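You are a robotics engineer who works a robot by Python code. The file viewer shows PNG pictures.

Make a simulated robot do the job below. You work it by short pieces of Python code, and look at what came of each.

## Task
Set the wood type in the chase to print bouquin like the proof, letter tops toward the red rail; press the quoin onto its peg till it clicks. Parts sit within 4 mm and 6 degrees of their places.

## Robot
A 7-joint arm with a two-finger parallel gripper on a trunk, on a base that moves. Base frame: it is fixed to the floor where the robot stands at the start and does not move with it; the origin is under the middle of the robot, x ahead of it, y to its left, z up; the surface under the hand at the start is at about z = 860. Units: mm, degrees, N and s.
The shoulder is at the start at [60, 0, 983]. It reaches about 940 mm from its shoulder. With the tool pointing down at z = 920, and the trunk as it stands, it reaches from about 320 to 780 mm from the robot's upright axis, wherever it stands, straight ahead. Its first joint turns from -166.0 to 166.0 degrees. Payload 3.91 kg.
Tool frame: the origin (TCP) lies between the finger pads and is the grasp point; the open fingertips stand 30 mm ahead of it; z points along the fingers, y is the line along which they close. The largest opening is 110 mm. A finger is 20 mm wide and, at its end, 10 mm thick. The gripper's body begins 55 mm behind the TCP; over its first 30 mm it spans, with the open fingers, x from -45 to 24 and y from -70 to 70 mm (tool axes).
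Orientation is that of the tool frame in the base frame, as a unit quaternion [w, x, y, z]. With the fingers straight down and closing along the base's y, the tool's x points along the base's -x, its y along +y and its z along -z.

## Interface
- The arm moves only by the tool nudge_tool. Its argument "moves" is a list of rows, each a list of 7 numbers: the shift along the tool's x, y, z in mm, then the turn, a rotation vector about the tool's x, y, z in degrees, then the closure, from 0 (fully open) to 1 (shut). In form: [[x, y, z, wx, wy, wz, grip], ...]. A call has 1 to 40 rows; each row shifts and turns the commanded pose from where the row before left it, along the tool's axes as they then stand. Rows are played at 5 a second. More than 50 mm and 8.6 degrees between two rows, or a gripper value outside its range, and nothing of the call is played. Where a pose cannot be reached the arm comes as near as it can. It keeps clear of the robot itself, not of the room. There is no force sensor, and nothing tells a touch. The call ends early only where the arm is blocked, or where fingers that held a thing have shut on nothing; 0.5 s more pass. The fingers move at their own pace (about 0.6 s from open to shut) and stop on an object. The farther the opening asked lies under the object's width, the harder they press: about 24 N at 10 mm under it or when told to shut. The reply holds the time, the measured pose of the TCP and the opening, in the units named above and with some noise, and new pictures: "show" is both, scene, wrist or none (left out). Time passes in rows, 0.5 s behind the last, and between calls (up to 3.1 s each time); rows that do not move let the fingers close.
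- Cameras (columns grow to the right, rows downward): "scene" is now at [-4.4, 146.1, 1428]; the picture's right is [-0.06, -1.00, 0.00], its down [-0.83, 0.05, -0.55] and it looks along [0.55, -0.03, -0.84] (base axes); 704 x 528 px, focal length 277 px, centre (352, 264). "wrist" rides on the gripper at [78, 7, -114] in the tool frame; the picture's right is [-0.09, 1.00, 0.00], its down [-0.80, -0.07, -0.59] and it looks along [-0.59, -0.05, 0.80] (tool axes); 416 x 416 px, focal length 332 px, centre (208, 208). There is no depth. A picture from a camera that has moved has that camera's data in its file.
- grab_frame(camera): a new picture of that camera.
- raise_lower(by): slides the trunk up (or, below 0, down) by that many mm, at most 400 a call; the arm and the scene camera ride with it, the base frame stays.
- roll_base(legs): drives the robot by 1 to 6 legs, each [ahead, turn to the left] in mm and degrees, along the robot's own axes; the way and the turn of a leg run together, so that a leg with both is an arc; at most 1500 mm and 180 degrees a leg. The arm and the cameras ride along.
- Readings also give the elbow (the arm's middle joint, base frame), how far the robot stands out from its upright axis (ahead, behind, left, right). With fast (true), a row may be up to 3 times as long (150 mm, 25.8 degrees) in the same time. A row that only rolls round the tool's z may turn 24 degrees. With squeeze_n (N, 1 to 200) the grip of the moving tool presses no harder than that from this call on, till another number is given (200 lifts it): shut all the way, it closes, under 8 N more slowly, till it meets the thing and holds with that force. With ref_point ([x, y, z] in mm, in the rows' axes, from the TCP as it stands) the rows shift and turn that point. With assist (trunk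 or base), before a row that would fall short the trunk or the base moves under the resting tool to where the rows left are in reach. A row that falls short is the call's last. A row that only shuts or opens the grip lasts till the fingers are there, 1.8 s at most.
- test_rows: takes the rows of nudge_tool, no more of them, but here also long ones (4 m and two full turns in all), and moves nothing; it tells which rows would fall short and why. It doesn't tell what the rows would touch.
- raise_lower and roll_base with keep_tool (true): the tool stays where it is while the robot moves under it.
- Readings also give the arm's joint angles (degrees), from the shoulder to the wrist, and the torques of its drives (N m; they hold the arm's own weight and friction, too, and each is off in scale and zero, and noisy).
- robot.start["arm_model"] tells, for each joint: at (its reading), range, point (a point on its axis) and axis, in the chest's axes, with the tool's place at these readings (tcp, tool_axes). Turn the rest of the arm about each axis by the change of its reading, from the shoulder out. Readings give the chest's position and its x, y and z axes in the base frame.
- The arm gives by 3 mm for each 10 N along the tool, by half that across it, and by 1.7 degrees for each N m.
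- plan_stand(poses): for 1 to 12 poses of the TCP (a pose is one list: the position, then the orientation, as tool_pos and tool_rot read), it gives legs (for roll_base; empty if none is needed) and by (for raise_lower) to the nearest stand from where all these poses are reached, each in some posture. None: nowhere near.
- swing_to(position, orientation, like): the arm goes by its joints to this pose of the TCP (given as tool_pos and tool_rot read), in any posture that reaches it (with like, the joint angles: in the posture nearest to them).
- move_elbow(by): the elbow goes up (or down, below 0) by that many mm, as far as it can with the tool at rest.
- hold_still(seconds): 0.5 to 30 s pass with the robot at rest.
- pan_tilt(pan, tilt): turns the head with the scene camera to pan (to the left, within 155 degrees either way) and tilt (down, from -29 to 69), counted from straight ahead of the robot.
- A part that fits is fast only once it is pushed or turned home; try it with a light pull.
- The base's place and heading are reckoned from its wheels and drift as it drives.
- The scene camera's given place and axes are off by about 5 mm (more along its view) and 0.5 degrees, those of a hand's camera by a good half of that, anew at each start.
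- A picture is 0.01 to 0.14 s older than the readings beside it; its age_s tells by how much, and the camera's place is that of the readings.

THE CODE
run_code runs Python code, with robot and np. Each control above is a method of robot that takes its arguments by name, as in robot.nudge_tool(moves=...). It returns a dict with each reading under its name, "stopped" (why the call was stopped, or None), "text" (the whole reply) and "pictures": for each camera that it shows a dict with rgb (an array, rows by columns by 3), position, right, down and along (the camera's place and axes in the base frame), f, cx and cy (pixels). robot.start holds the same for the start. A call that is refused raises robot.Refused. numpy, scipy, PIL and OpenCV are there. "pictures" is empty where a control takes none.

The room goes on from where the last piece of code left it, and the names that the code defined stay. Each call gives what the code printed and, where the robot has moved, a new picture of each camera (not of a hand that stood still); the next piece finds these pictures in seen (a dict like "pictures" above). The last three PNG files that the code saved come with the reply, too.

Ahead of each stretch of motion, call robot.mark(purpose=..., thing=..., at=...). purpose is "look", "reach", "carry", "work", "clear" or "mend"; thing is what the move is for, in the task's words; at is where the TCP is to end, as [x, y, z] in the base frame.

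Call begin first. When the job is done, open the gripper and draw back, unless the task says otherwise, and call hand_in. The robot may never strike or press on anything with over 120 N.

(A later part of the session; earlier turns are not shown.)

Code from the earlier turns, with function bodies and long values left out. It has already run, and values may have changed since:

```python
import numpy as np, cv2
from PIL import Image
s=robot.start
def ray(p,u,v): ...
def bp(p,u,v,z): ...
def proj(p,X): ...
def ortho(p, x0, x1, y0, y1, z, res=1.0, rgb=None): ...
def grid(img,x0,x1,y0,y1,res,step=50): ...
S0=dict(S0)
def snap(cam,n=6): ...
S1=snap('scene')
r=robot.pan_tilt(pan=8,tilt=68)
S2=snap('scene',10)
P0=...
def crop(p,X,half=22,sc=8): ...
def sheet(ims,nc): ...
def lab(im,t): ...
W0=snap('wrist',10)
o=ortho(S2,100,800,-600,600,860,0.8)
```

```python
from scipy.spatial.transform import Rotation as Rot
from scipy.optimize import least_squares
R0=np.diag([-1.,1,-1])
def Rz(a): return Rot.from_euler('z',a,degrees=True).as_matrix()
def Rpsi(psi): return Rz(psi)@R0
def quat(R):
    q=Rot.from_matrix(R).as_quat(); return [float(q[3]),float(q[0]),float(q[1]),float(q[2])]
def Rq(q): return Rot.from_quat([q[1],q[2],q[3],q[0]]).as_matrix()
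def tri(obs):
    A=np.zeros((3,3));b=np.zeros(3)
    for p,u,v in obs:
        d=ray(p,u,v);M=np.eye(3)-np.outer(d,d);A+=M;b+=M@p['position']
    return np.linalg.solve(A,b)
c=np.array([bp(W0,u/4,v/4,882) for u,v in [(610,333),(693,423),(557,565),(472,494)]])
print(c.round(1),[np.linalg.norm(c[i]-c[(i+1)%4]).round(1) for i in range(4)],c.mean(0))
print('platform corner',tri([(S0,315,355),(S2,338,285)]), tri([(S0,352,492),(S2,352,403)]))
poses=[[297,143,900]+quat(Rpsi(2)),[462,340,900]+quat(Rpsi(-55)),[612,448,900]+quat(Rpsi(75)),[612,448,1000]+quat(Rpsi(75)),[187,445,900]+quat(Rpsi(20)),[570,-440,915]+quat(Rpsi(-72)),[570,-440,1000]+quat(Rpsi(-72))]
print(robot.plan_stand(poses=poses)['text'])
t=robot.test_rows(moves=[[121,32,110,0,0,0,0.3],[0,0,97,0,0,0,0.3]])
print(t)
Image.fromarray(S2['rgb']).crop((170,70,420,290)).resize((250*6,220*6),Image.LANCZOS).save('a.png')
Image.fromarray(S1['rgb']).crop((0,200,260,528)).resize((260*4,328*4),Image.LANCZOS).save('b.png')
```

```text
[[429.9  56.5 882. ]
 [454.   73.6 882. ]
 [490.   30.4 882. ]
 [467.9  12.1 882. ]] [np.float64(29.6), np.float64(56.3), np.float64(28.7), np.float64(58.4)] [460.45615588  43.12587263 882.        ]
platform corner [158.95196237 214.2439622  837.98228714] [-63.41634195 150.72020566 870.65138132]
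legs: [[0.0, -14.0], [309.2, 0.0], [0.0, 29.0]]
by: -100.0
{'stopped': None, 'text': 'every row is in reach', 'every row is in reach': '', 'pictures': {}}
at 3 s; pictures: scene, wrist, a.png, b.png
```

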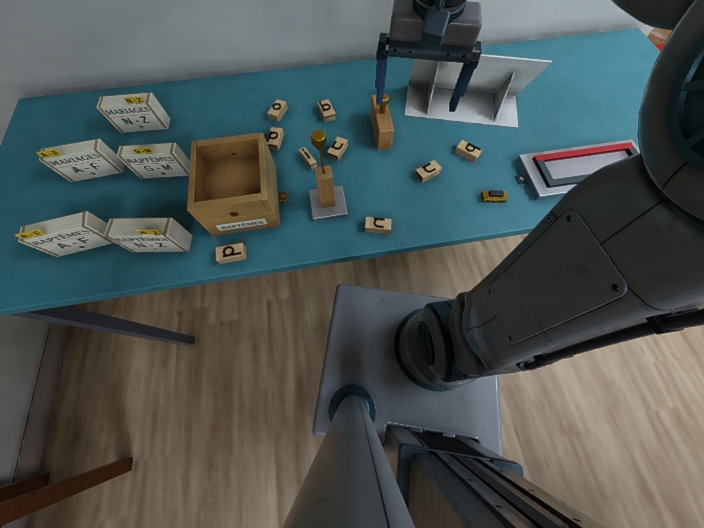

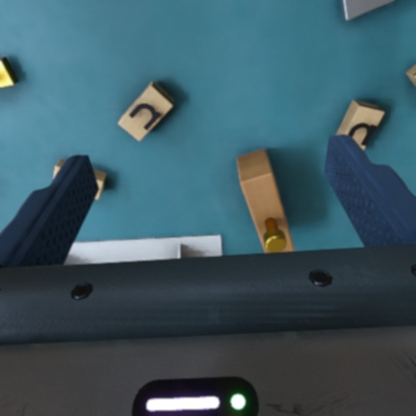

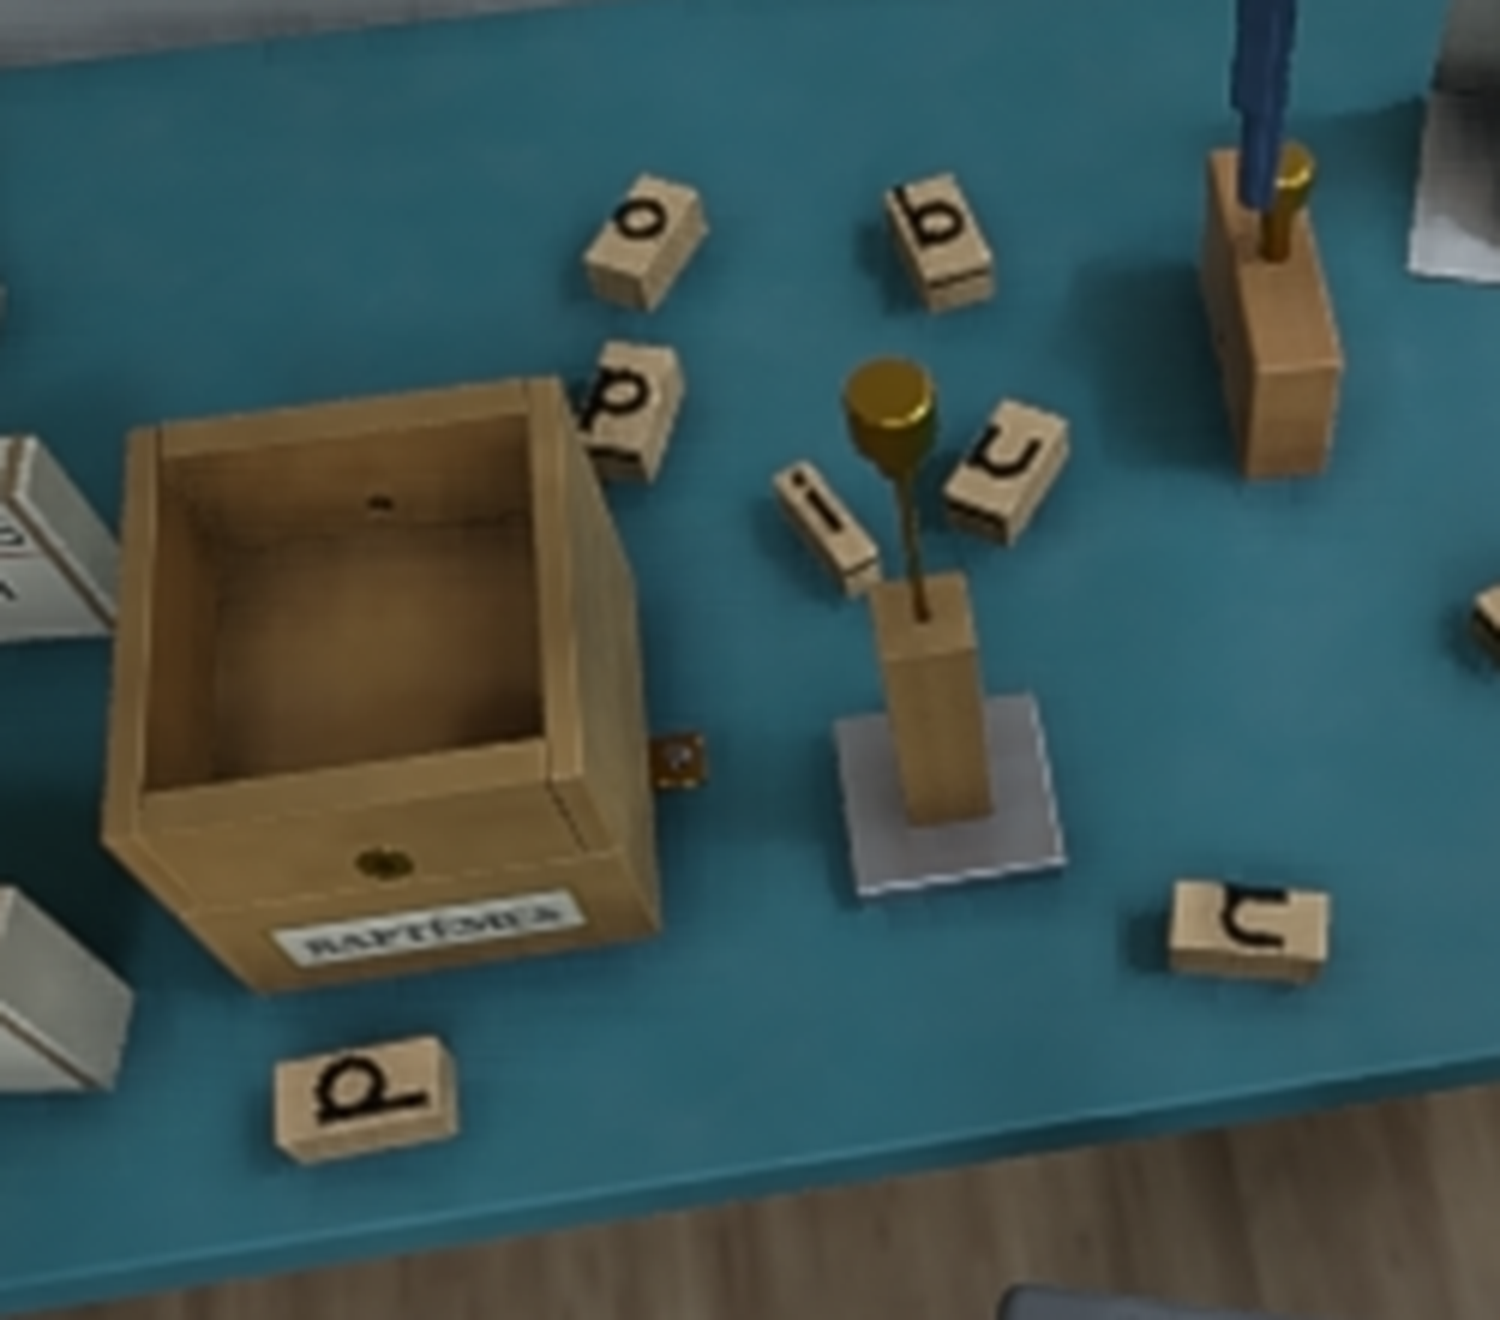

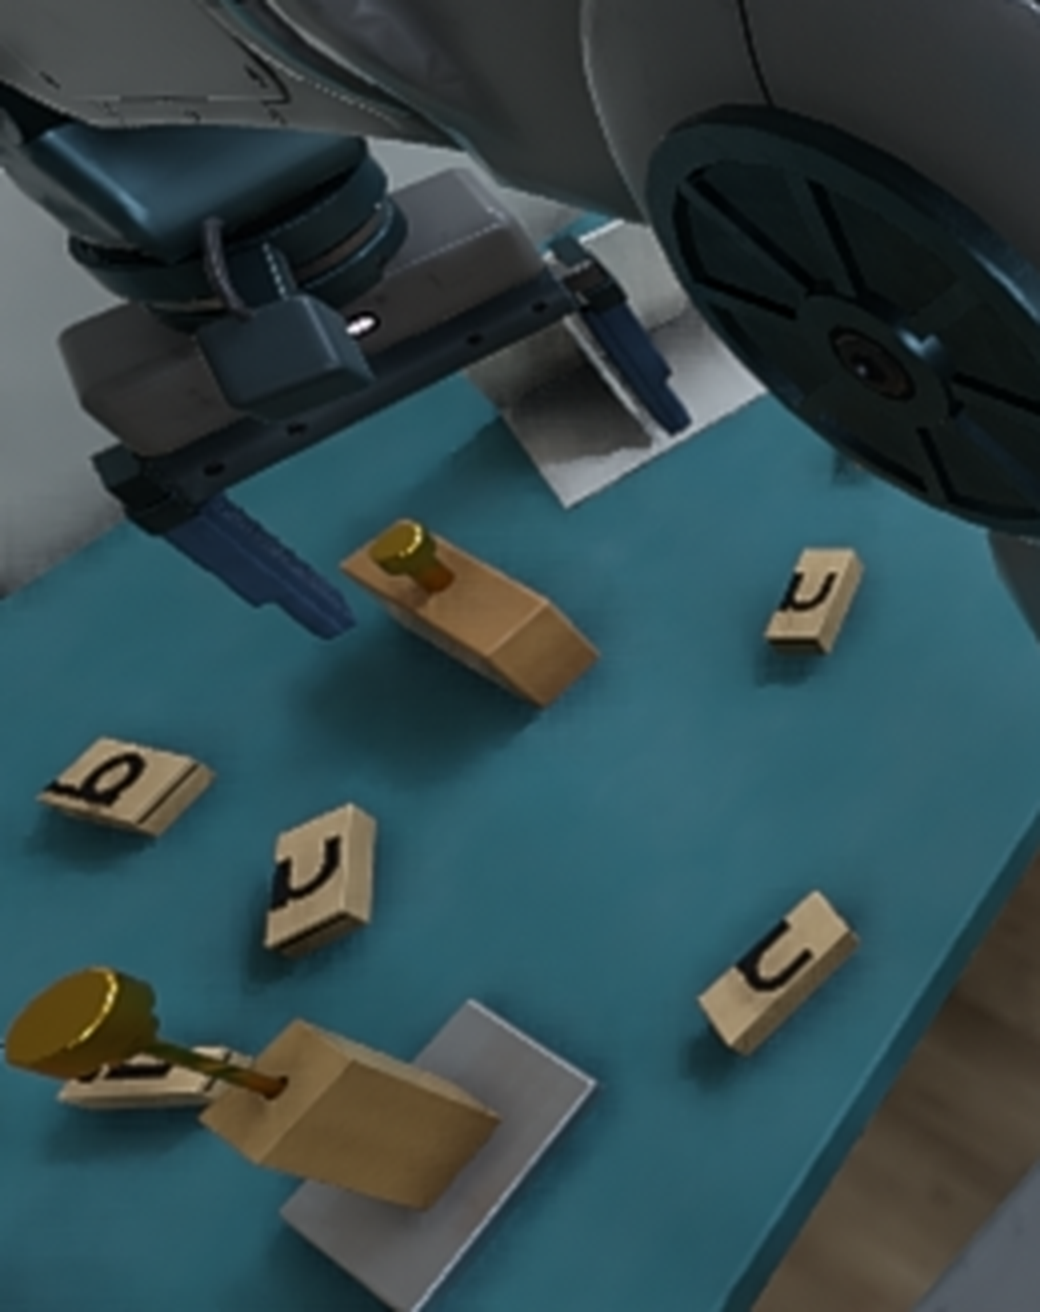

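```python
for p in poses:
    print(p[:3], robot.plan_stand(poses=[p])['text'].replace('\n',' '))
AM=s['arm_model']
def fk(q,chest=np.array([0.3,-0.1,982.2])):
    R=np.eye(3);t=np.zeros(3);pts=[]
    for i in range(7):
        a=np.array(AM['axis'][i]);a/=np.linalg.norm(a);p=np.array(AM['point'][i])
        pts.append(R@p+t+chest)
        Ri=Rot.from_rotvec(a*np.radians(q[i]-AM['at'][i])).as_matrix()
        t=R@(p-Ri@p)+t;R=R@Ri
    return R@np.array(AM['tcp'])+t+chest,R@np.array(AM['tool_axes']).T,np.array(pts)
for q4 in (2,5,10,15,20,30):
    q=list(AM['at']);q[3]=q4
    P=fk(q)[2];print(q4,np.linalg.norm(P[5]-P[1]))
for z in (680,720,760,800,820):
    print(z,bp(S2,438,350,z).round(),bp(S2,338,285,z).round(),bp(S0,315,355,z).round(),bp(S1,395,428,z).round(),bp(S2,352,403,z).round(),bp(S2,499,420,z).round())
for u,v in [(200,276),(340,259),(500,234)]: print('edge',bp(S2,u,v,860).round())
print('knob',tri([(S2,170+890/6,70+392/6),(S1,65/4,200+1020/4),(S0,273,217)]))
print('post top',tri([(S2,170+922/6,70+612/6),(S1,275/4,200+1085/4)]))
print('post base corner',tri([(S2,170+1064/6,70+860/6),(S1,596/4,200+1082/4)]))
print('stand corner',tri([(S2,405,115.5),(S1,567/4,200+507/4),(W0,884/4,940/4)]))
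print('block knob',tri([(S1,400/4,200+540/4),(W0,1102/4,975/4)]))
```

```text
[297, 143, 900] legs: [] by: 0.0
[462, 340, 900] legs: [] by: 0.0
[612, 448, 900] legs: [[0.0, 26.6], [167.7, 0.0], [0.0, -26.6]] by: -100.0
[612, 448, 1000] legs: [[0.0, 56.3], [270.4, 0.0], [0.0, -56.3]] by: -100.0
[187, 445, 900] legs: [] by: 0.0
[570, -440, 915] legs: [[0.0, -90.0], [150.0, 0.0], [0.0, 90.0]] by: 100.0
[570, -440, 1000] legs: [[0.0, -71.6], [237.2, 0.0], [0.0, 71.6]] by: 0.0
2 731.1014576106111
5 732.4976901453219
10 733.7106850546
15 733.5293257126801
20 731.9539590601981
30 724.6359202113164
680 [ 72. -50. 680.] [207. 229. 680.] [203. 233. 680.] [  53. -170.  680.] [-78. 150. 680.] [ -65. -194.  680.]
720 [ 67. -38. 720.] [195. 225. 720.] [192. 228. 720.] [  49. -157.  720.] [-75. 150. 720.] [ -63. -175.  720.]
760 [ 62. -27. 760.] [183. 222. 760.] [181. 224. 760.] [  45. -143.  760.] [-71. 151. 760.] [ -60. -156.  760.]
800 [ 57. -16. 800.] [170. 218. 800.] [170. 219. 800.] [  41. -130.  800.] [-68. 151. 800.] [ -58. -137.  800.]
820 [ 55. -10. 820.] [164. 216. 820.] [164. 217. 820.] [  39. -124.  820.] [-67. 151. 820.] [ -56. -127.  820.]
edge [131. 505. 860.]
edge [211. 217. 860.]
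edge [ 322. -131.  860.]
knob [ 327.36948724  261.38920611 1078.86617743]
post top [336.34404867 263.64037017 982.96329875]
post base corner [310.43311038 214.93361377 886.09002024]
stand corner [639.67735082 109.2551405  875.45019944]
block knob [579.56815768 168.35245515 963.89331148]
at 3 s; pictures: scene, wrist
```

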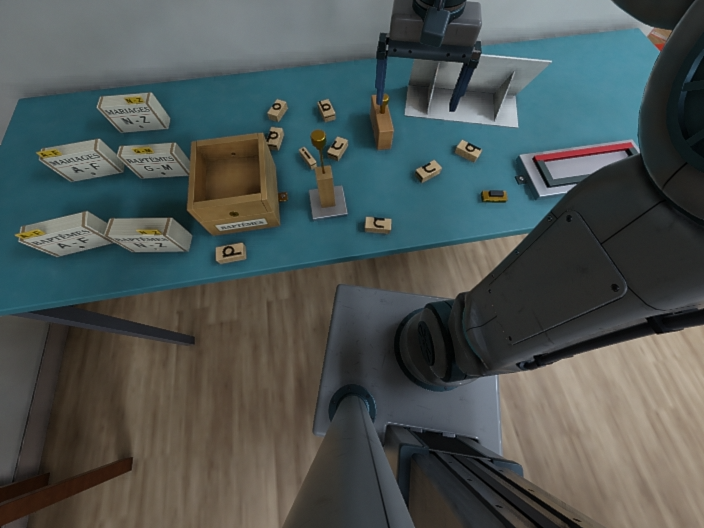

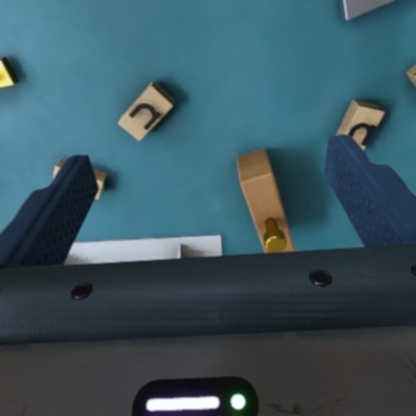

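```python
cur={'p':np.array(s['tool_pos'],float),'R':Rq(s['tool_rot']),'g':0.0}
def torows(ps,start=None):
    p,R=(cur['p'],cur['R']) if start is None else start
    rows=[]
    for (p2,R2,g) in ps:
        d=R.T@(np.asarray(p2,float)-p);w=Rot.from_matrix(R.T@R2).as_rotvec(degrees=True)
        rows.append([float(x) for x in (*d,*w,g)]);p,R=np.asarray(p2,float),R2
    return rows
for up in (0,130,170):
  for name,P,psi in [('o',[612,448,900],75),('ohi',[612,448,990],75),('chR',[575,-450,915],-72),('chRhi',[575,-450,1000],-72),('n',[297,143,900],2),('b',[187,445,900],20)]:
    P=np.array(P,float)-[0,0,up]
    mid=P*[0.9,0.9,1]+[0,0,60] if np.hypot(*P[:2])>500 else P+[0,0,80]
    t=robot.test_rows(moves=torows([(mid,Rpsi(psi),0.3),(P,Rpsi(psi),0.3)]))
    print(up,name,t['text'])
```

```text
0 o every row is in reach
0 ohi would fall short: row 2 (row 2: the arm is stretched; short by 13.0 mm and 0.0 degrees; the last pose is in reach with the trunk moved by 50.0 mm; with assist the robot looks for a place from which the rows are in reach)
0 chR every row is in reach
0 chRhi every row is in reach
0 n every row is in reach
0 b every row is in reach
130 o every row is in reach
130 ohi every row is in reach
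130 chR every row is in reach
130 chRhi every row is in reach
130 n would fall short: row 2 (row 2: joint 4 at its end (1 is at the shoulder); short by 50.0 mm and 0.0 degrees; the last pose is in reach with the trunk moved by 50.0 mm; with assist the robot looks for a place from which the rows are in reach)
130 b every row is in reach
170 o every row is in reach
170 ohi every row is in reach
170 chR every row is in reach
170 chRhi every row is in reach
170 n would fall short: row 1, 2 (row 1: joint 4 at its end (1 is at the shoulder); short by 8.0 mm and 0.0 degrees; the last pose is in reach with the trunk moved by 50.0 mm; with assist the robot looks for a place from which the rows are in reach)
170 b every row is in reach
at 3 s; pictures: scene, wrist
```

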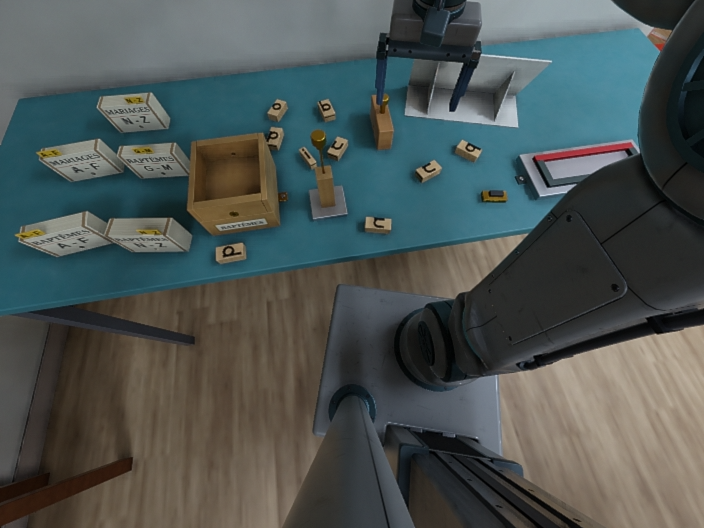

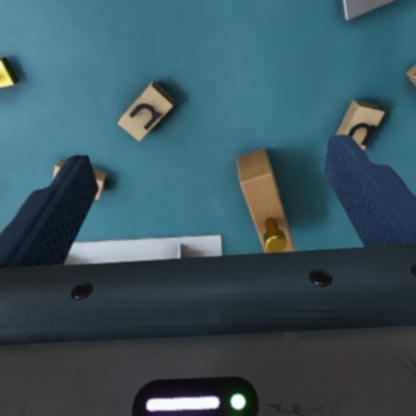

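```python
from scipy.ndimage import map_coordinates, gaussian_filter, gaussian_filter1d
def boxsegs(c,R,dims,cam,top_only=False):
    # c = centre of the top face, R columns = long, wide, up ; dims = L,W,H ; returns visible edges
    L,W,H=dims
    V=lambda a,b,h: c+R@np.array([a*L/2,b*W/2,-h*H])
    cs=[(1,1),(1,-1),(-1,-1),(-1,1)]
    ns=[R[:,0],-R[:,1],-R[:,0],R[:,1]]
    segs={}
    vis=[]
    for i in range(4):
        a,b=cs[i],cs[(i+1)%4]
        segs['t%d'%i]=(V(*a,0),V(*b,0))
        m=(V(*a,0)+V(*b,0))/2; d=cam-m
        vis.append(ns[i]@d/np.linalg.norm(d))
    if not top_only:
        for i in range(4):
            a,b=cs[i],cs[(i+1)%4]
            segs['b%d'%i]=(V(*a,1),V(*b,1)); segs['v%d'%i]=(V(*a,0),V(*a,1))
    keys=['t0','t1','t2','t3']
    if not top_only:
        keys+=['b%d'%i for i in range(4) if vis[i]>0.12]+['v%d'%i for i in range(4) if (vis[i]>0.12)!=(vis[i-1]>0.12)]
    return segs,keys
def edgepts(p,A,B,rad,n=None,mode='rgb',trim=0.15,thr=2.0):
    a,b=proj(p,A),proj(p,B);l=np.linalg.norm(b-a)
    if l<3: return np.zeros((0,2))
    t=(b-a)/l;nn=np.array([-t[1],t[0]])
    n=n or max(3,int(l/2))
    if 'F' not in p: p['F']=p['rgb'].astype(np.float32)
    out=[];ss=np.arange(-rad-1,rad+1.01,0.25)
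    for f in np.linspace(trim,1-trim,n):
        c=a+(b-a)*f
        if not(3<c[0]<p['F'].shape[1]-3 and 3<c[1]<p['F'].shape[0]-3): continue
        pts=c[None]+ss[:,None]*nn
        prof=np.mean([np.stack([map_coordinates(p['F'][...,k],[(pts+o*t)[:,1]-0.5,(pts+o*t)[:,0]-0.5],order=1,mode='nearest') for k in range(3)],-1) for o in (-1,0,1)],0)
        g=np.linalg.norm(gaussian_filter1d(prof,2.0,axis=0,order=1,mode='nearest'),axis=1)*4
        w=g*np.exp(-0.5*(ss/(rad*1.0))**2)
        pk=[i for i in range(3,len(ss)-3) if g[i]>=g[i-1] and g[i]>g[i+1] and g[i]>thr]
        if not pk: continue
        i=max(pk,key=lambda i:w[i]); den=g[i-1]-2*g[i]+g[i+1]
        out.append(c+nn*(ss[i]+(0.125*(g[i-1]-g[i+1])/den if den else 0)))
    return np.array(out).reshape(-1,2)
def linedist(p,A,B,pts):
    a,b=proj(p,A),proj(p,B);t=(b-a)/np.linalg.norm(b-a)
    return (pts-a)@np.array([-t[1],t[0]])
def fitmodel(pics,model,x0,free,rads=(3,2,1.5),skip=()):
    # model(x,p)->(segs,keys)
    x=np.array(x0,float);free=list(free)
    for rad in rads:
        obs=[]
        for p in pics:
            sg,keys=model(x,p)
            obs.append({k:edgepts(p,*sg[k],rad) for k in keys if k not in skip})
        def res(y):
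            xx=x.copy();xx[free]=y;r=[]
            for p,ob in zip(pics,obs):
                sg,_=model(xx,p)
                r+= [linedist(p,*sg[k],v) for k,v in ob.items() if len(v)]
            return np.concatenate(r)
        sol=least_squares(res,x[free],loss='soft_l1',f_scale=0.4);x[free]=sol.x
    return x,np.sqrt(np.mean(sol.fun**2)),obs
def blockmodel(x,p): return boxsegs(x[:3],Rz(x[3]),x[4:7],p['position'])
def overlay(p,segs,X,half,sc,pts=None):
    im=crop(p,X,half,sc);c=proj(p,X)
    f=lambda uv: tuple(np.round(((uv-c+half)*sc-0.5)*16).astype(int))
    for A,B in segs: cv2.line(im,f(proj(p,A)),f(proj(p,B)),(255,0,255),1,cv2.LINE_AA,4)
    if pts is not None:
        for q in pts: cv2.circle(im,f(q),16,(0,255,0),-1,cv2.LINE_AA,4)
    return im
def vs(model,x,p):
    sg,k=model(x,p);return [sg[i] for i in k]
tops={'o':[(648,175),(697,187),(640,277),(585,258)],'d1':[(885,190),(950,172),(993,257),(922,277)],'q':[(607,342),(672,347),(643,447),(578,440)],'i':[(772,475),(803,460),(880,548),(842,565)],'u1':[(1010,400),(1068,420),(1005,508),(945,487)],'n':[(1175,880),(1330,892),(1328,958),(1168,945)],'b':[(273,1066),(440,1036),(443,1105),(275,1137)]}
tophead={'o':165,'d1':22,'q':0,'i':35,'u1':-21,'n':92,'b':-70,'u2':-52}
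B={};ims=[]
for k in tophead:
    c=np.mean([bp(S2,170+u/6,70+v/6,883) for u,v in tops[k]],0) if k in tops else np.array([463,41,883.])
    x,e,ob=fitmodel([S2,S0],blockmodel,[*c,tophead[k],57,16 if k=='i' else 30,23],[0,1,3,4,5],rads=(2,1.5,1,1))
    B[k]=x;print(k,x.round(1),round(e,2))
    ims.append(lab(overlay(S2,vs(blockmodel,x,S2),x[:3],22,9),k))
Image.fromarray(sheet(ims,4)).save('a.png')
x,e,ob=fitmodel([W0],blockmodel,[460.5,43,883,-52,57,30,23],[0,1,3,4,5,6]);print(x.round(1),e)
Image.fromarray(overlay(W0,vs(blockmodel,x,W0),x[:3],45,10)).save('b.png')
```

```text
o [614.3 451.  883.  164.8  55.7  25.9  23. ] 0.54
d1 [632.9 317.4 883.   27.8  55.8  27.7  23. ] 0.55
q [ 5.144e+02  4.331e+02  8.830e+02 -2.000e-01  5.610e+01  2.750e+01
  2.300e+01] 0.58
i [464.6 334.1 883.   40.2  59.1  10.4  23. ] 0.37
u1 [503.7 268.  883.  -17.4  56.2  27.7  23. ] 0.53
n [297.8 144.2 883.   92.4  56.1  26.   23. ] 0.43
b [186.7 448.6 883.  -69.1  55.8  28.6  23. ] 0.52
u2 [463.8  39.3 883.  -49.5  56.1  27.3  23. ] 0.52
[460.3  42.4 883.  -50.6  56.4  30.6  18.3] 0.3978908556690084
at 3 s; pictures: a.png, b.png
```

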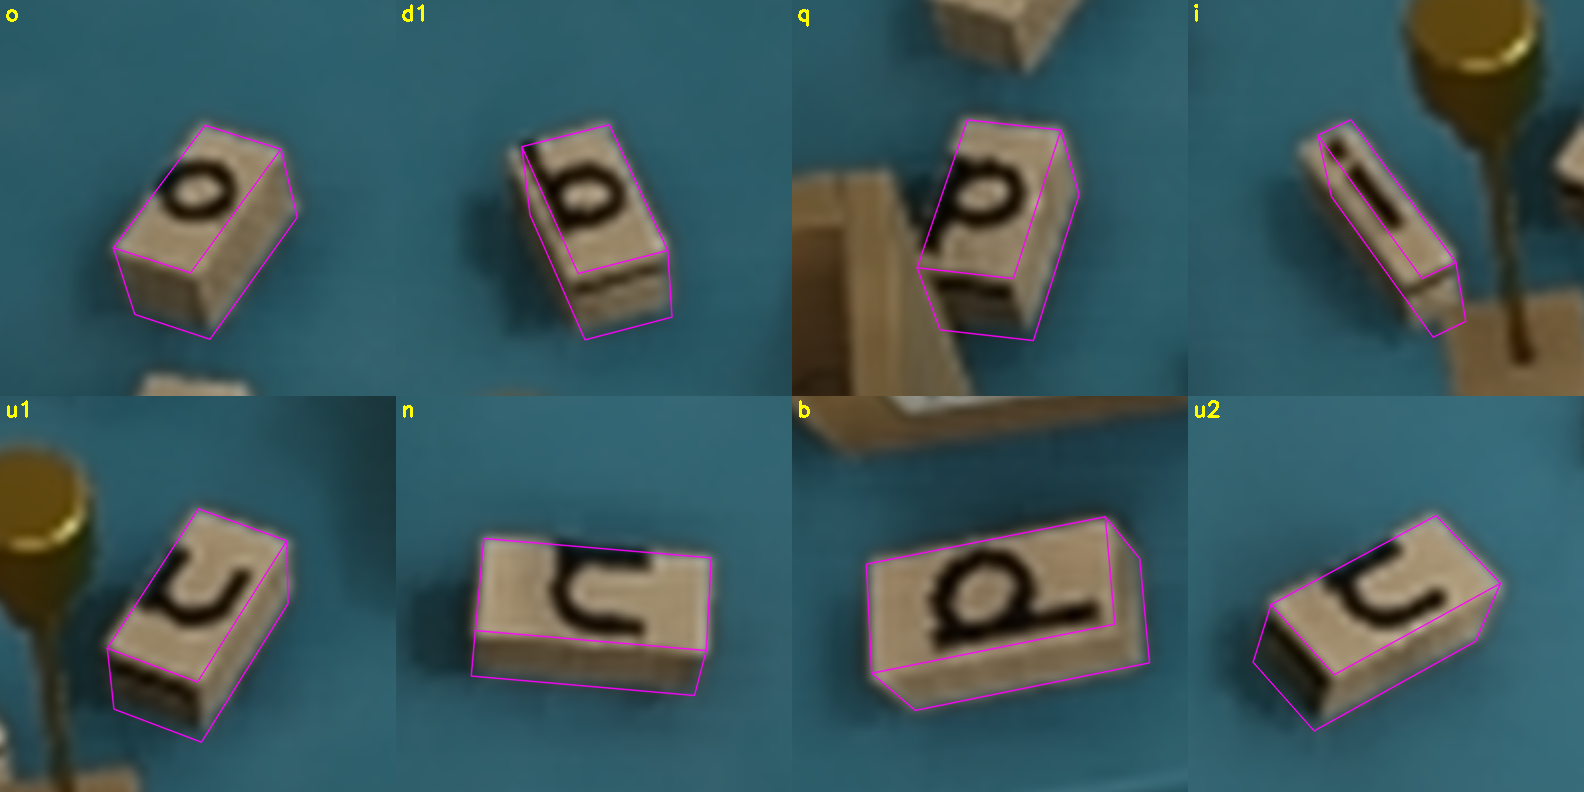

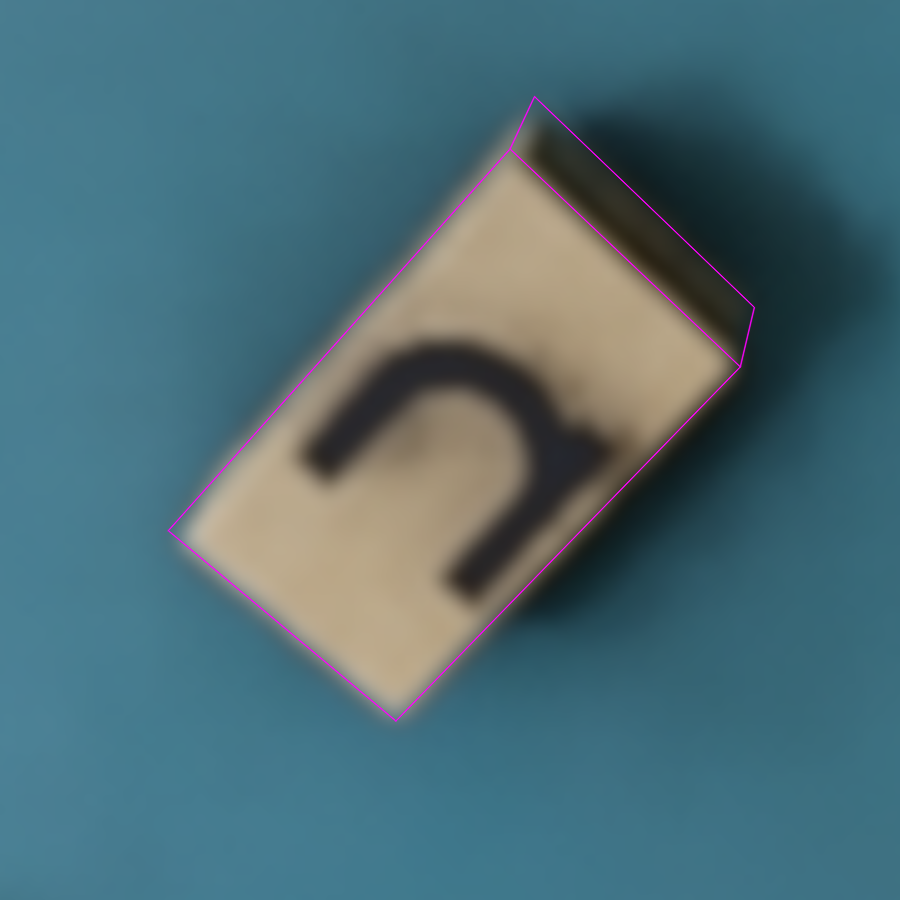

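```python
cur['psi']=0.0
def rounded(pts,r=60,n=12):
    pts=[np.array(p,float) for p in pts];out=[pts[0]]
    rs=r if hasattr(r,'__len__') else [r]*len(pts)
    for i in range(1,len(pts)-1):
        a,b,c=pts[i-1:i+2];la,lc=np.linalg.norm(a-b),np.linalg.norm(c-b)
        A=b+(a-b)/la*min(rs[i-1],la*0.55 if i==1 else la*0.5);C=b+(c-b)/lc*min(rs[i-1],lc*0.55 if i==len(pts)-2 else lc*0.5)
        out+=[(1-t)**2*A+2*t*(1-t)*b+t*t*C for t in np.linspace(0,1,n)]
    out.append(pts[-1]);out=np.array(out)
    d=np.r_[0,np.cumsum(np.linalg.norm(np.diff(out,axis=0),axis=1)+1e-9)]
    sN=np.linspace(0,d[-1],400)
    return np.stack([np.interp(sN,d,out[:,k]) for k in range(3)],-1),sN
def plan(pts,psi=None,g=None,turn=(0,0),gwin=(0,0),vmax=46,r=60):
    # turn / gwin: mm of path kept free of turning / grip change at the start and at the end
    psi=cur['psi'] if psi is None else psi; g=cur['g'] if g is None else g
    P,sN=rounded([cur['p']]+list(pts),r);Ltot=sN[-1]
    win=lambda w: np.clip((sN-w[0])/max(1e-6,Ltot-w[0]-w[1]),0,1)
    PS=cur['psi']+(psi-cur['psi'])*win(turn);G=cur['g']+(g-cur['g'])*win(gwin)
    cost=np.r_[0,np.cumsum(np.maximum(np.diff(sN)/vmax,np.abs(np.diff(PS))/8.3))]
    T=cost[-1]
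    N=max(2,int(np.ceil(T+1.3)))
    w=np.ones(N);w[0]=0.55;w[-1]=0.4
    if N>3: w[-2]=0.8
    c=np.cumsum(w)/w.sum()*T
    return [(np.array([np.interp(t,cost,P[:,k]) for k in range(3)]),float(np.interp(t,cost,PS)),float(np.interp(t,cost,G))) for t in c]
LOG=[]
def status(r):
    R=Rq(r['tool_rot']);e=Rot.from_matrix(R@cur['R'].T).as_rotvec(degrees=True)
    print('t',r['time'],'stopped',r['stopped'],'pos',r['tool_pos'],'cmd',cur['p'].round(1),round(cur['psi'],1),'roterr',e.round(2),'w',r['width'])
    print('  q',r['joint angles'],'tau',r['joint torques'],'elbow',r['elbow'],'chest',r['chest position'])
def play(pl,test=False,**kw):
    rows=torows([(p,Rpsi(a),g) for p,a,g in pl])
    if test: return robot.test_rows(moves=rows)['text']
    r=robot.nudge_tool(moves=rows,**kw);LOG.append(r)
    cur.update(p=np.array(pl[-1][0],float),psi=pl[-1][1],R=Rpsi(pl[-1][1]),g=pl[-1][2])
    status(r);return r
def gw(w): return float(1-w/110.0)
np.set_printoptions(suppress=True)
tgt=[298,144,965]
pl=plan([[305,142,1030],tgt],psi=2.4,g=gw(78))
print(len(pl),play(pl,test=True))
robot.mark(purpose='reach',thing='wood type n',at=[298,144,900])
r=play(pl)
Wn1=snap('wrist');Sn1=snap('scene')
Image.fromarray(Wn1['rgb']).resize((1248,1248),Image.LANCZOS).save('a.png')
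```

```text
6 every row is in reach
t 4.9 stopped None pos [296.3, 145.1, 964.9] cmd [298. 144. 965.] 2.4 roterr [ 0.22  0.23 -0.11] w 78.3
  q [-21.6, -8.2, 8.8, 137.8, 1.9, 50.4, 26.7] tau [-0.66, -3.45, -0.31, -5.31, 0.08, 0.05, -0.01] elbow [42.7, -0.9, 1364.1] chest [0.1, -0.2, 982.2]
at 5 s; pictures: scene, wrist, a.png
```

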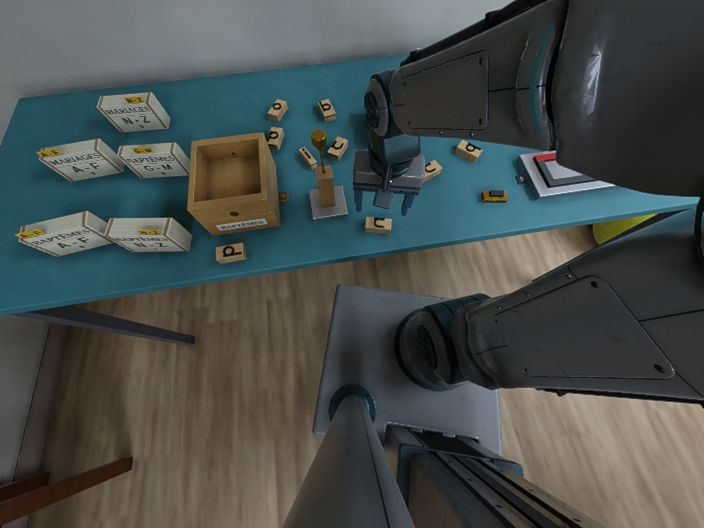

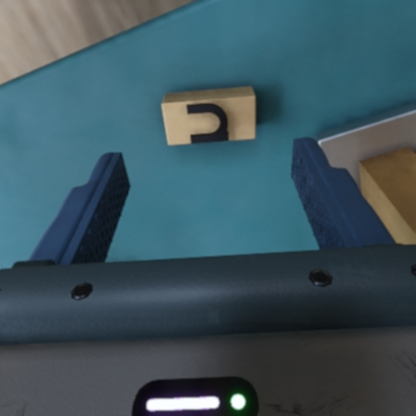

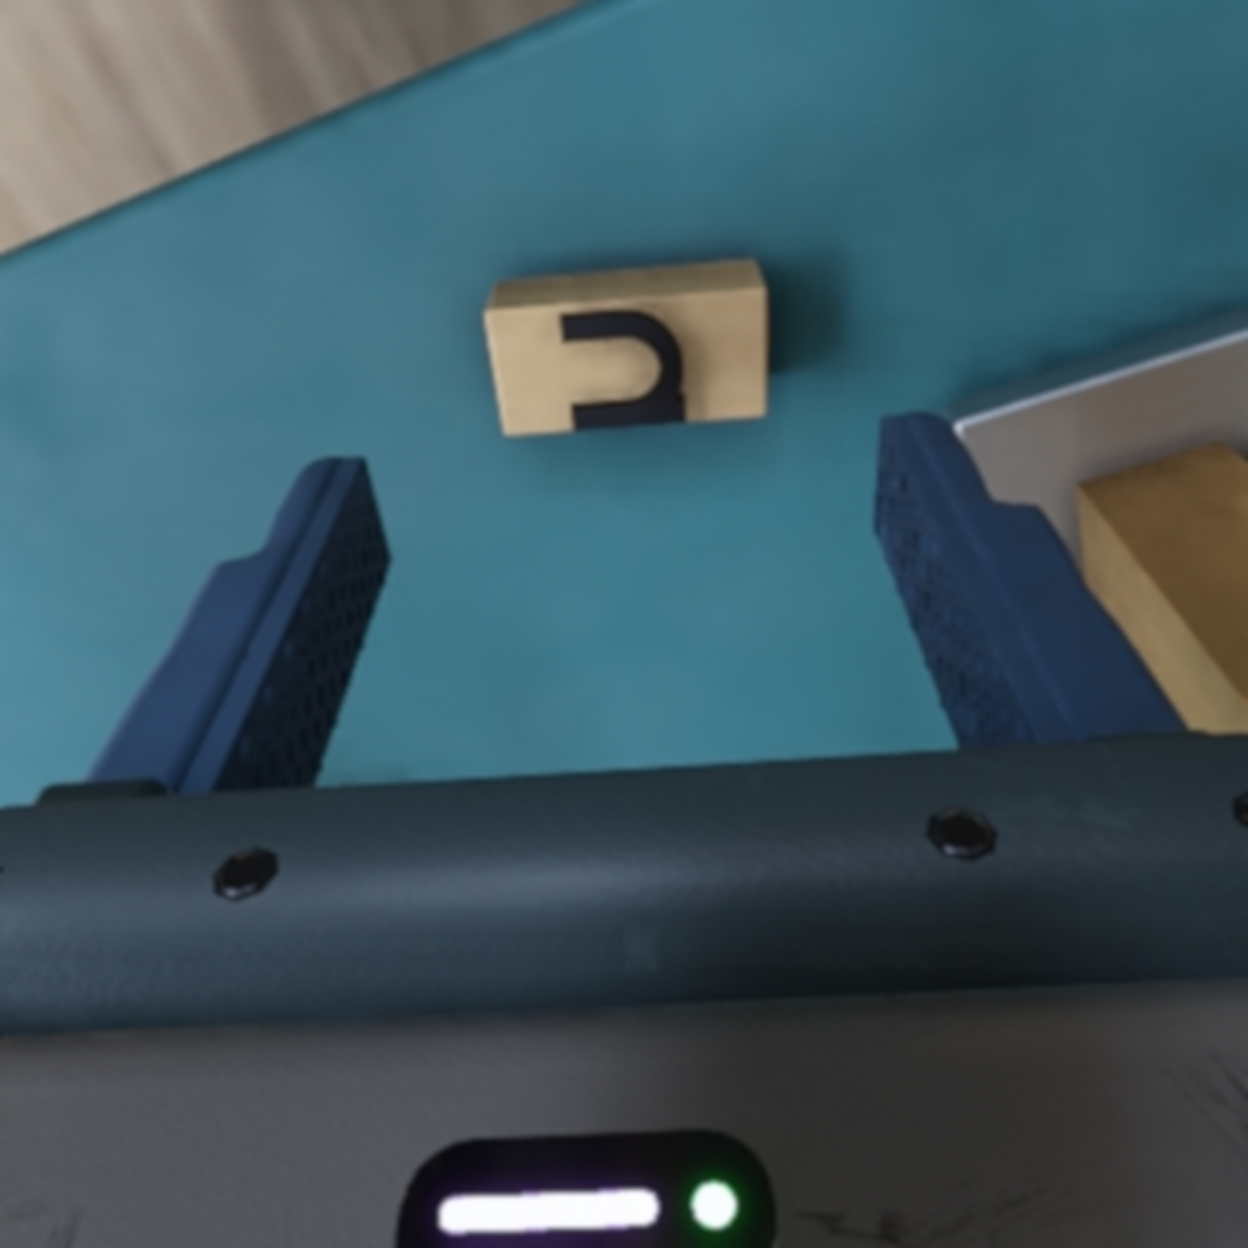

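```python
def camtool(p,pos,R):
    q=dict(p);q['position']=R.T@(p['position']-np.array(pos))
    for k in ('right','down','along'): q[k]=R.T@p[k]
    return q
T0=camtool(W0,s['tool_pos'],Rq(s['tool_rot']));T1=camtool(Wn1,r['tool_pos'],Rq(r['tool_rot']))
for T in (T0,T1): print(T['position'].round(2),T['right'].round(4),T['along'].round(4))
for T,w,obs,sc in [(T0,110.2,[(351,622),(392,760),(1317,548),(1298,690)],4),(T1,78.3,[(363,459),(391,556),(882,419),(874,528)],3)]:
    for (x,y),o in zip([(10,-1),(-10,-1),(10,1),(-10,1)],obs):
        print((x,y*w/2),proj(T,[x,y*w/2,30]).round(1),(np.array(o)/sc).round(1),bp(T,o[0]/sc,o[1]/sc,30).round(1))
for z in (876,880,884):
    c=np.mean([bp(Wn1,u/3,v/3,z) for u,v in [(485,311),(767,287),(767,415),(503,436)]],0)
    x,e,ob=fitmodel([Wn1],blockmodel,[*c,92,56,30,20],[0,1,3,4,5,6],rads=(3,2,1.5,1));print(x.round(1),e)
    x2,e,ob2=fitmodel([W0],blockmodel,[*bp(W0,*proj(W0,[460.3,42.4,883]),z),-50.6,56,30,19],[0,1,3,4,5,6]);print('   u2',x2.round(1),e)
Image.fromarray(overlay(Wn1,vs(blockmodel,x,Wn1),x[:3],60,10,np.vstack(list(ob[0].values())))).save('b.png')
print([robot.grab_frame(camera='wrist')['pictures']['wrist']['position'] for i in range(4)])
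```

```text
[  79.5    8.  -113.6] [-0.0869  0.9962 -0.0007] [-0.5927 -0.0511  0.8038]
[  78.35    6.88 -113.67] [-0.0865  0.9962 -0.0007] [-0.5931 -0.0509  0.8035]
(10, -55.1) [ 89.6 155.3] [ 87.8 155.5] [ 10. -56.  30.]
(-10, -55.1) [101.2 189.9] [ 98. 190.] [ -9.9 -56.7  30. ]
(10, 55.1) [321.9 136.7] [329.2 137. ] [ 9.5 58.5 30. ]
(-10, 55.1) [317.3 173.8] [324.5 172.5] [-9.5 58.6 30. ]
(10, -39.15) [123.9 150.1] [121. 153.] [  8.6 -40.9  30. ]
(-10, -39.15) [133.2 185.4] [130.3 185.3] [ -9.9 -40.6  30. ]
(10, 39.15) [289.8 136.8] [294.  139.7] [ 8.4 41.2 30. ]
(-10, 39.15) [287.4 173.9] [291.3 176. ] [-11.4  41.2  30. ]
[299.1 146.6 876.   92.   58.   28.3  19.3] 0.1760860650232733
   u2 [462.9  40.8 876.  -50.6  57.6  31.3  18.7] 0.3979702138425262
[297.5 146.6 880.   92.   56.8  27.7  18.9] 0.17608607568424042
   u2 [461.4  41.7 880.  -50.6  56.9  30.9  18.5] 0.39795419167911095
[295.9 146.7 884.   92.   55.7  27.1  18.5] 0.1760860948033278
   u2 [460.   42.6 884.  -50.6  56.3  30.5  18.2] 0.39793772539557365
[array([ 218.2,  148.4, 1078.9]), array([ 218.2,  148.4, 1078.9]), array([ 218.2,  148.4, 1078.9]), array([ 218.2,  148.4, 1078.9])]
at 5 s; pictures: b.png
```

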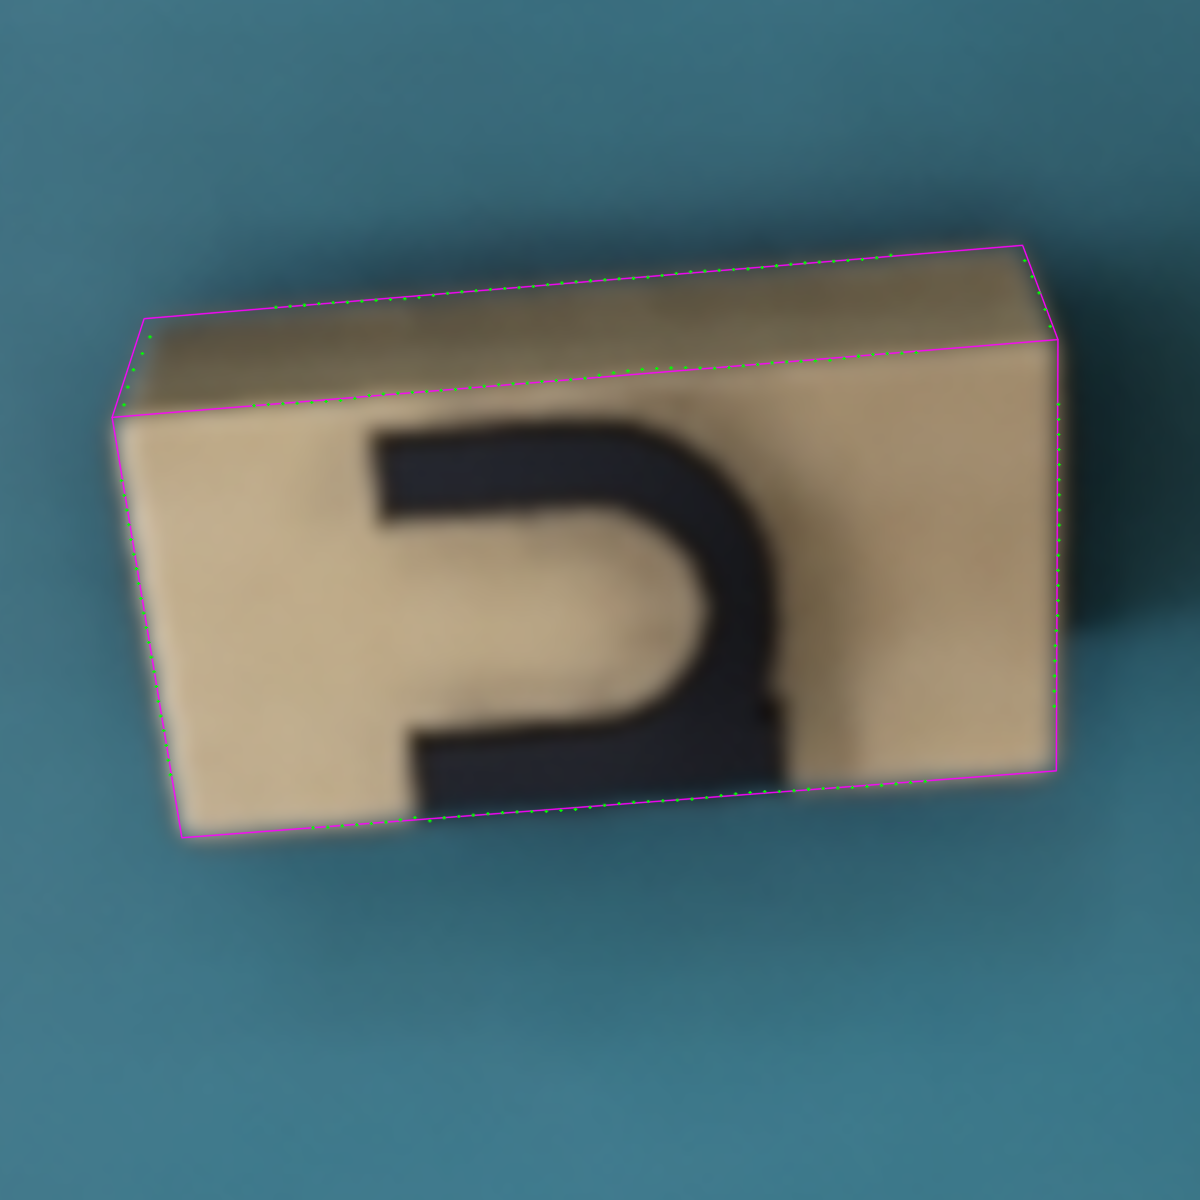

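```python
Cn=np.array([78.35,6.88,-113.67]); Ctrue=np.array([77.1,6.6,-109.6])
Ac=np.mean([np.stack([T['right'],T['down'],T['along']],1) for T in (T0,T1)],0)
U,_,Vt=np.linalg.svd(Ac);Ac=U@Vt
Atrue=Ac.copy()
def fixcam(p):
    q=dict(p)
    if 'raw' not in q: q['raw']={k:np.array(p[k]) for k in ('position','right','down','along')}
    w=q['raw'];U,_,Vt=np.linalg.svd(np.stack([w['right'],w['down'],w['along']],1)@Ac.T);R=U@Vt
    q['R']=R;q['tcp']=w['position']-R@Cn;q['position']=q['tcp']+R@Ctrue
    A=R@Atrue;q['right'],q['down'],q['along']=A.T
    q['psi']=np.degrees(np.arctan2(-R[0,1],R[1,1]))
    return q
def wsnap(n=6):
    p=fixcam(snap('wrist',n));p['cmd']=cur['p'].copy();p['cpsi']=cur['psi']
    print('tcp by camera',p['tcp'].round(2),'psi',round(p['psi'],2),'off',(p['tcp']-cur['p']).round(2),'tool z',p['R'][:,2].round(4))
    return p
Wn1=wsnap()
x,e,ob=fitmodel([Wn1],blockmodel,[298,146.5,878,92,56,28,18.5],[0,1,3,4,5,6],rads=(3,2,1.5,1));print(x.round(2),e)
off=Wn1['tcp']-cur['p']
G=np.array([x[0],x[1],900])-off
robot.mark(purpose='reach',thing='wood type n',at=[float(x[0]),float(x[1]),900])
pl=plan([G],psi=x[3]-90,vmax=30)
pl+=[(pl[-1][0],pl[-1][1],pl[-1][2]),(pl[-1][0],pl[-1][1],gw(47))]
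print(play(pl,test=True))
r=play(pl)
Wn2=wsnap()
Image.fromarray(Wn2['rgb']).resize((1248,1248),Image.LANCZOS).save('a.png')
```

```text
tcp by camera [296.33 145.12 964.92] psi 2.3 off [-1.67  1.12 -0.08] tool z [-0.0038  0.0039 -1.    ]
[297.88 146.46 878.    91.95  56.23  27.42  18.75] 0.17349042104519463
every row is in reach
t 6.5 stopped None pos [299.4, 145.1, 898.6] cmd [299.6 145.3 900.1] 1.9 roterr [ 0.12 -0.11 -0.23] w 54.9
  q [-21.6, 0.1, 9.6, 143.0, 0.1, 36.7, 29.3] tau [-0.37, -4.98, -0.61, -4.22, 0.03, 0.07, -0.05] elbow [94.9, 22.3, 1361.3] chest [0.3, -0.1, 982.2]
tcp by camera [297.77 145.73 899.76] psi 1.67 off [-1.78  0.39 -0.32] tool z [ 0.0005  0.002  -1.    ]
at 7 s; pictures: scene, wrist, a.png
```

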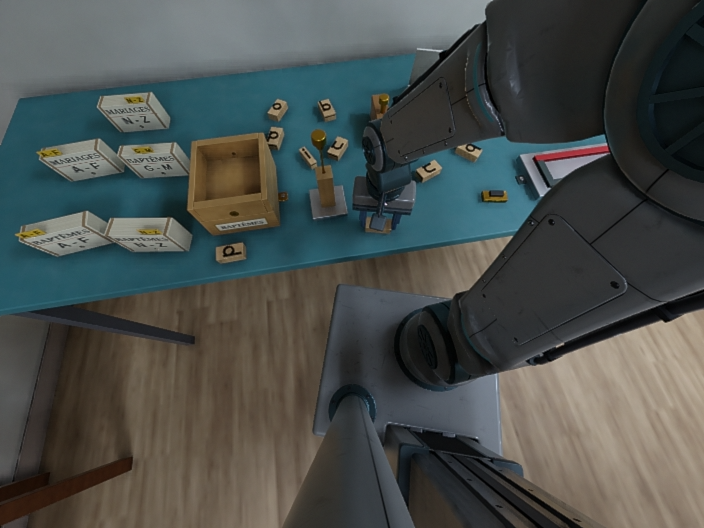

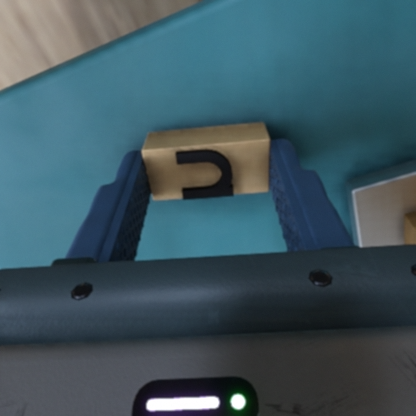

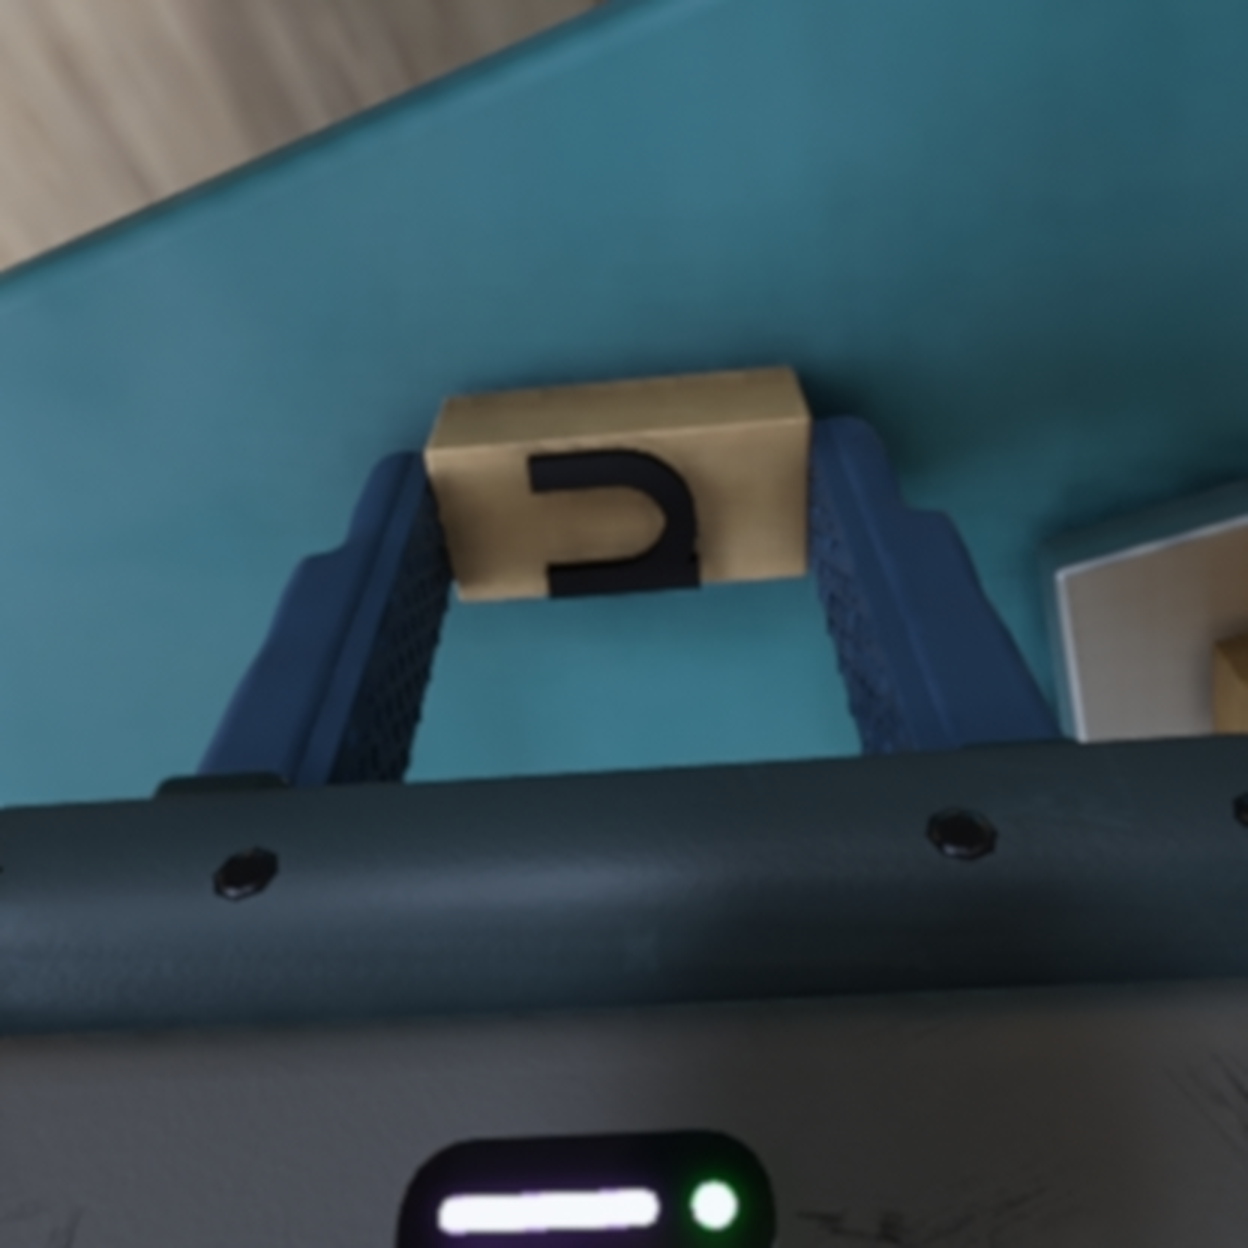

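```python
for p in (Wn1,Wn2):
    x,e,ob=fitmodel([p],blockmodel,[297.9,146.2,878,92,56.2,27.5,18.5],[0,1,2,3,5,6],rads=(4,2,1.5,1));print(x.round(2),e)
Image.fromarray(overlay(Wn2,vs(blockmodel,x,Wn2),x[:3],75,8,np.vstack(list(ob[0].values())))).save('b.png')
def chasemodel(x,p):
    # x: X,Y,Z(rail top) of the inner left end's middle, heading of letter tops, inner length, inner depth, rail width, rail height
    o=x[:3];T=Rz(x[3])[:,0];Ux=-Rz(x[3])[:,1];Lc,D,w,h=x[4:8]
    V=lambda u,t,d=0:o+Ux*u+T*t-np.array([0,0,d])
    sg={'it':(V(0,D/2),V(Lc,D/2)),'ib':(V(0,-D/2),V(Lc,-D/2)),'il':(V(0,-D/2),V(0,D/2)),'ir':(V(Lc,-D/2),V(Lc,D/2)),
        'ot':(V(-w,D/2+w),V(Lc+w,D/2+w)),'ob':(V(-w,-D/2-w),V(Lc+w,-D/2-w)),'ol':(V(-w,-D/2-w),V(-w,D/2+w)),'or':(V(Lc+w,-D/2-w),V(Lc+w,D/2+w)),
        'ft':(V(0,D/2,h),V(Lc,D/2,h)),'fr':(V(Lc,-D/2,h),V(Lc,D/2,h)),'fol':(V(-w,-D/2-w,h),V(-w,D/2+w,h))}
    return sg,list(sg)
f=lambda u,v,z:bp(S2,470+u/8,120+v/8,z)
for z in (880,883):
  print(z,[ (n,f(u,v,z).round(1)[:2]) for n,u,v in [('in TL',590,322),('in BL',667,474),('in TR',1268,226),('out TL',519,285),('out BL',638,528),('out TR',1285,175)]])
print('plate',f(558,614,875),f(530,640,860),f(400,281,875),f(1296,154,875))
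Image.fromarray(snap('scene')['rgb']).crop((470,120,660,220)).resize((190*8,800),Image.LANCZOS).save('a.png')
```

```text
[297.84 146.46 878.11  91.95  56.2   27.4   18.74] 0.1734988838931686
[298.82 145.62 875.75  92.06  56.2   28.41  19.04] 0.35966461958878554
880 [('in TL', array([ 532.3, -238.9])), ('in BL', array([ 476.7, -254.8])), ('in TR', array([ 601.1, -453.4])), ('out TL', array([ 544.1, -218.8])), ('out BL', array([ 455.4, -243.8])), ('out TR', array([ 623.6, -463.5]))]
883 [('in TL', array([ 529.2, -236.6])), ('in BL', array([ 473.9, -252.5])), ('in TR', array([ 597.6, -450. ])), ('out TL', array([ 541. , -216.7])), ('out BL', array([ 452.8, -241.6])), ('out TR', array([ 620. , -460.1]))]
plate [ 425.30827232 -220.73777051  875.        ] [ 426.99486496 -221.97900142  860.        ] [ 545.83137466 -185.76470593  875.        ] [ 639.3368936  -474.90651821  875.        ]
at 7 s; pictures: b.png, a.png
```

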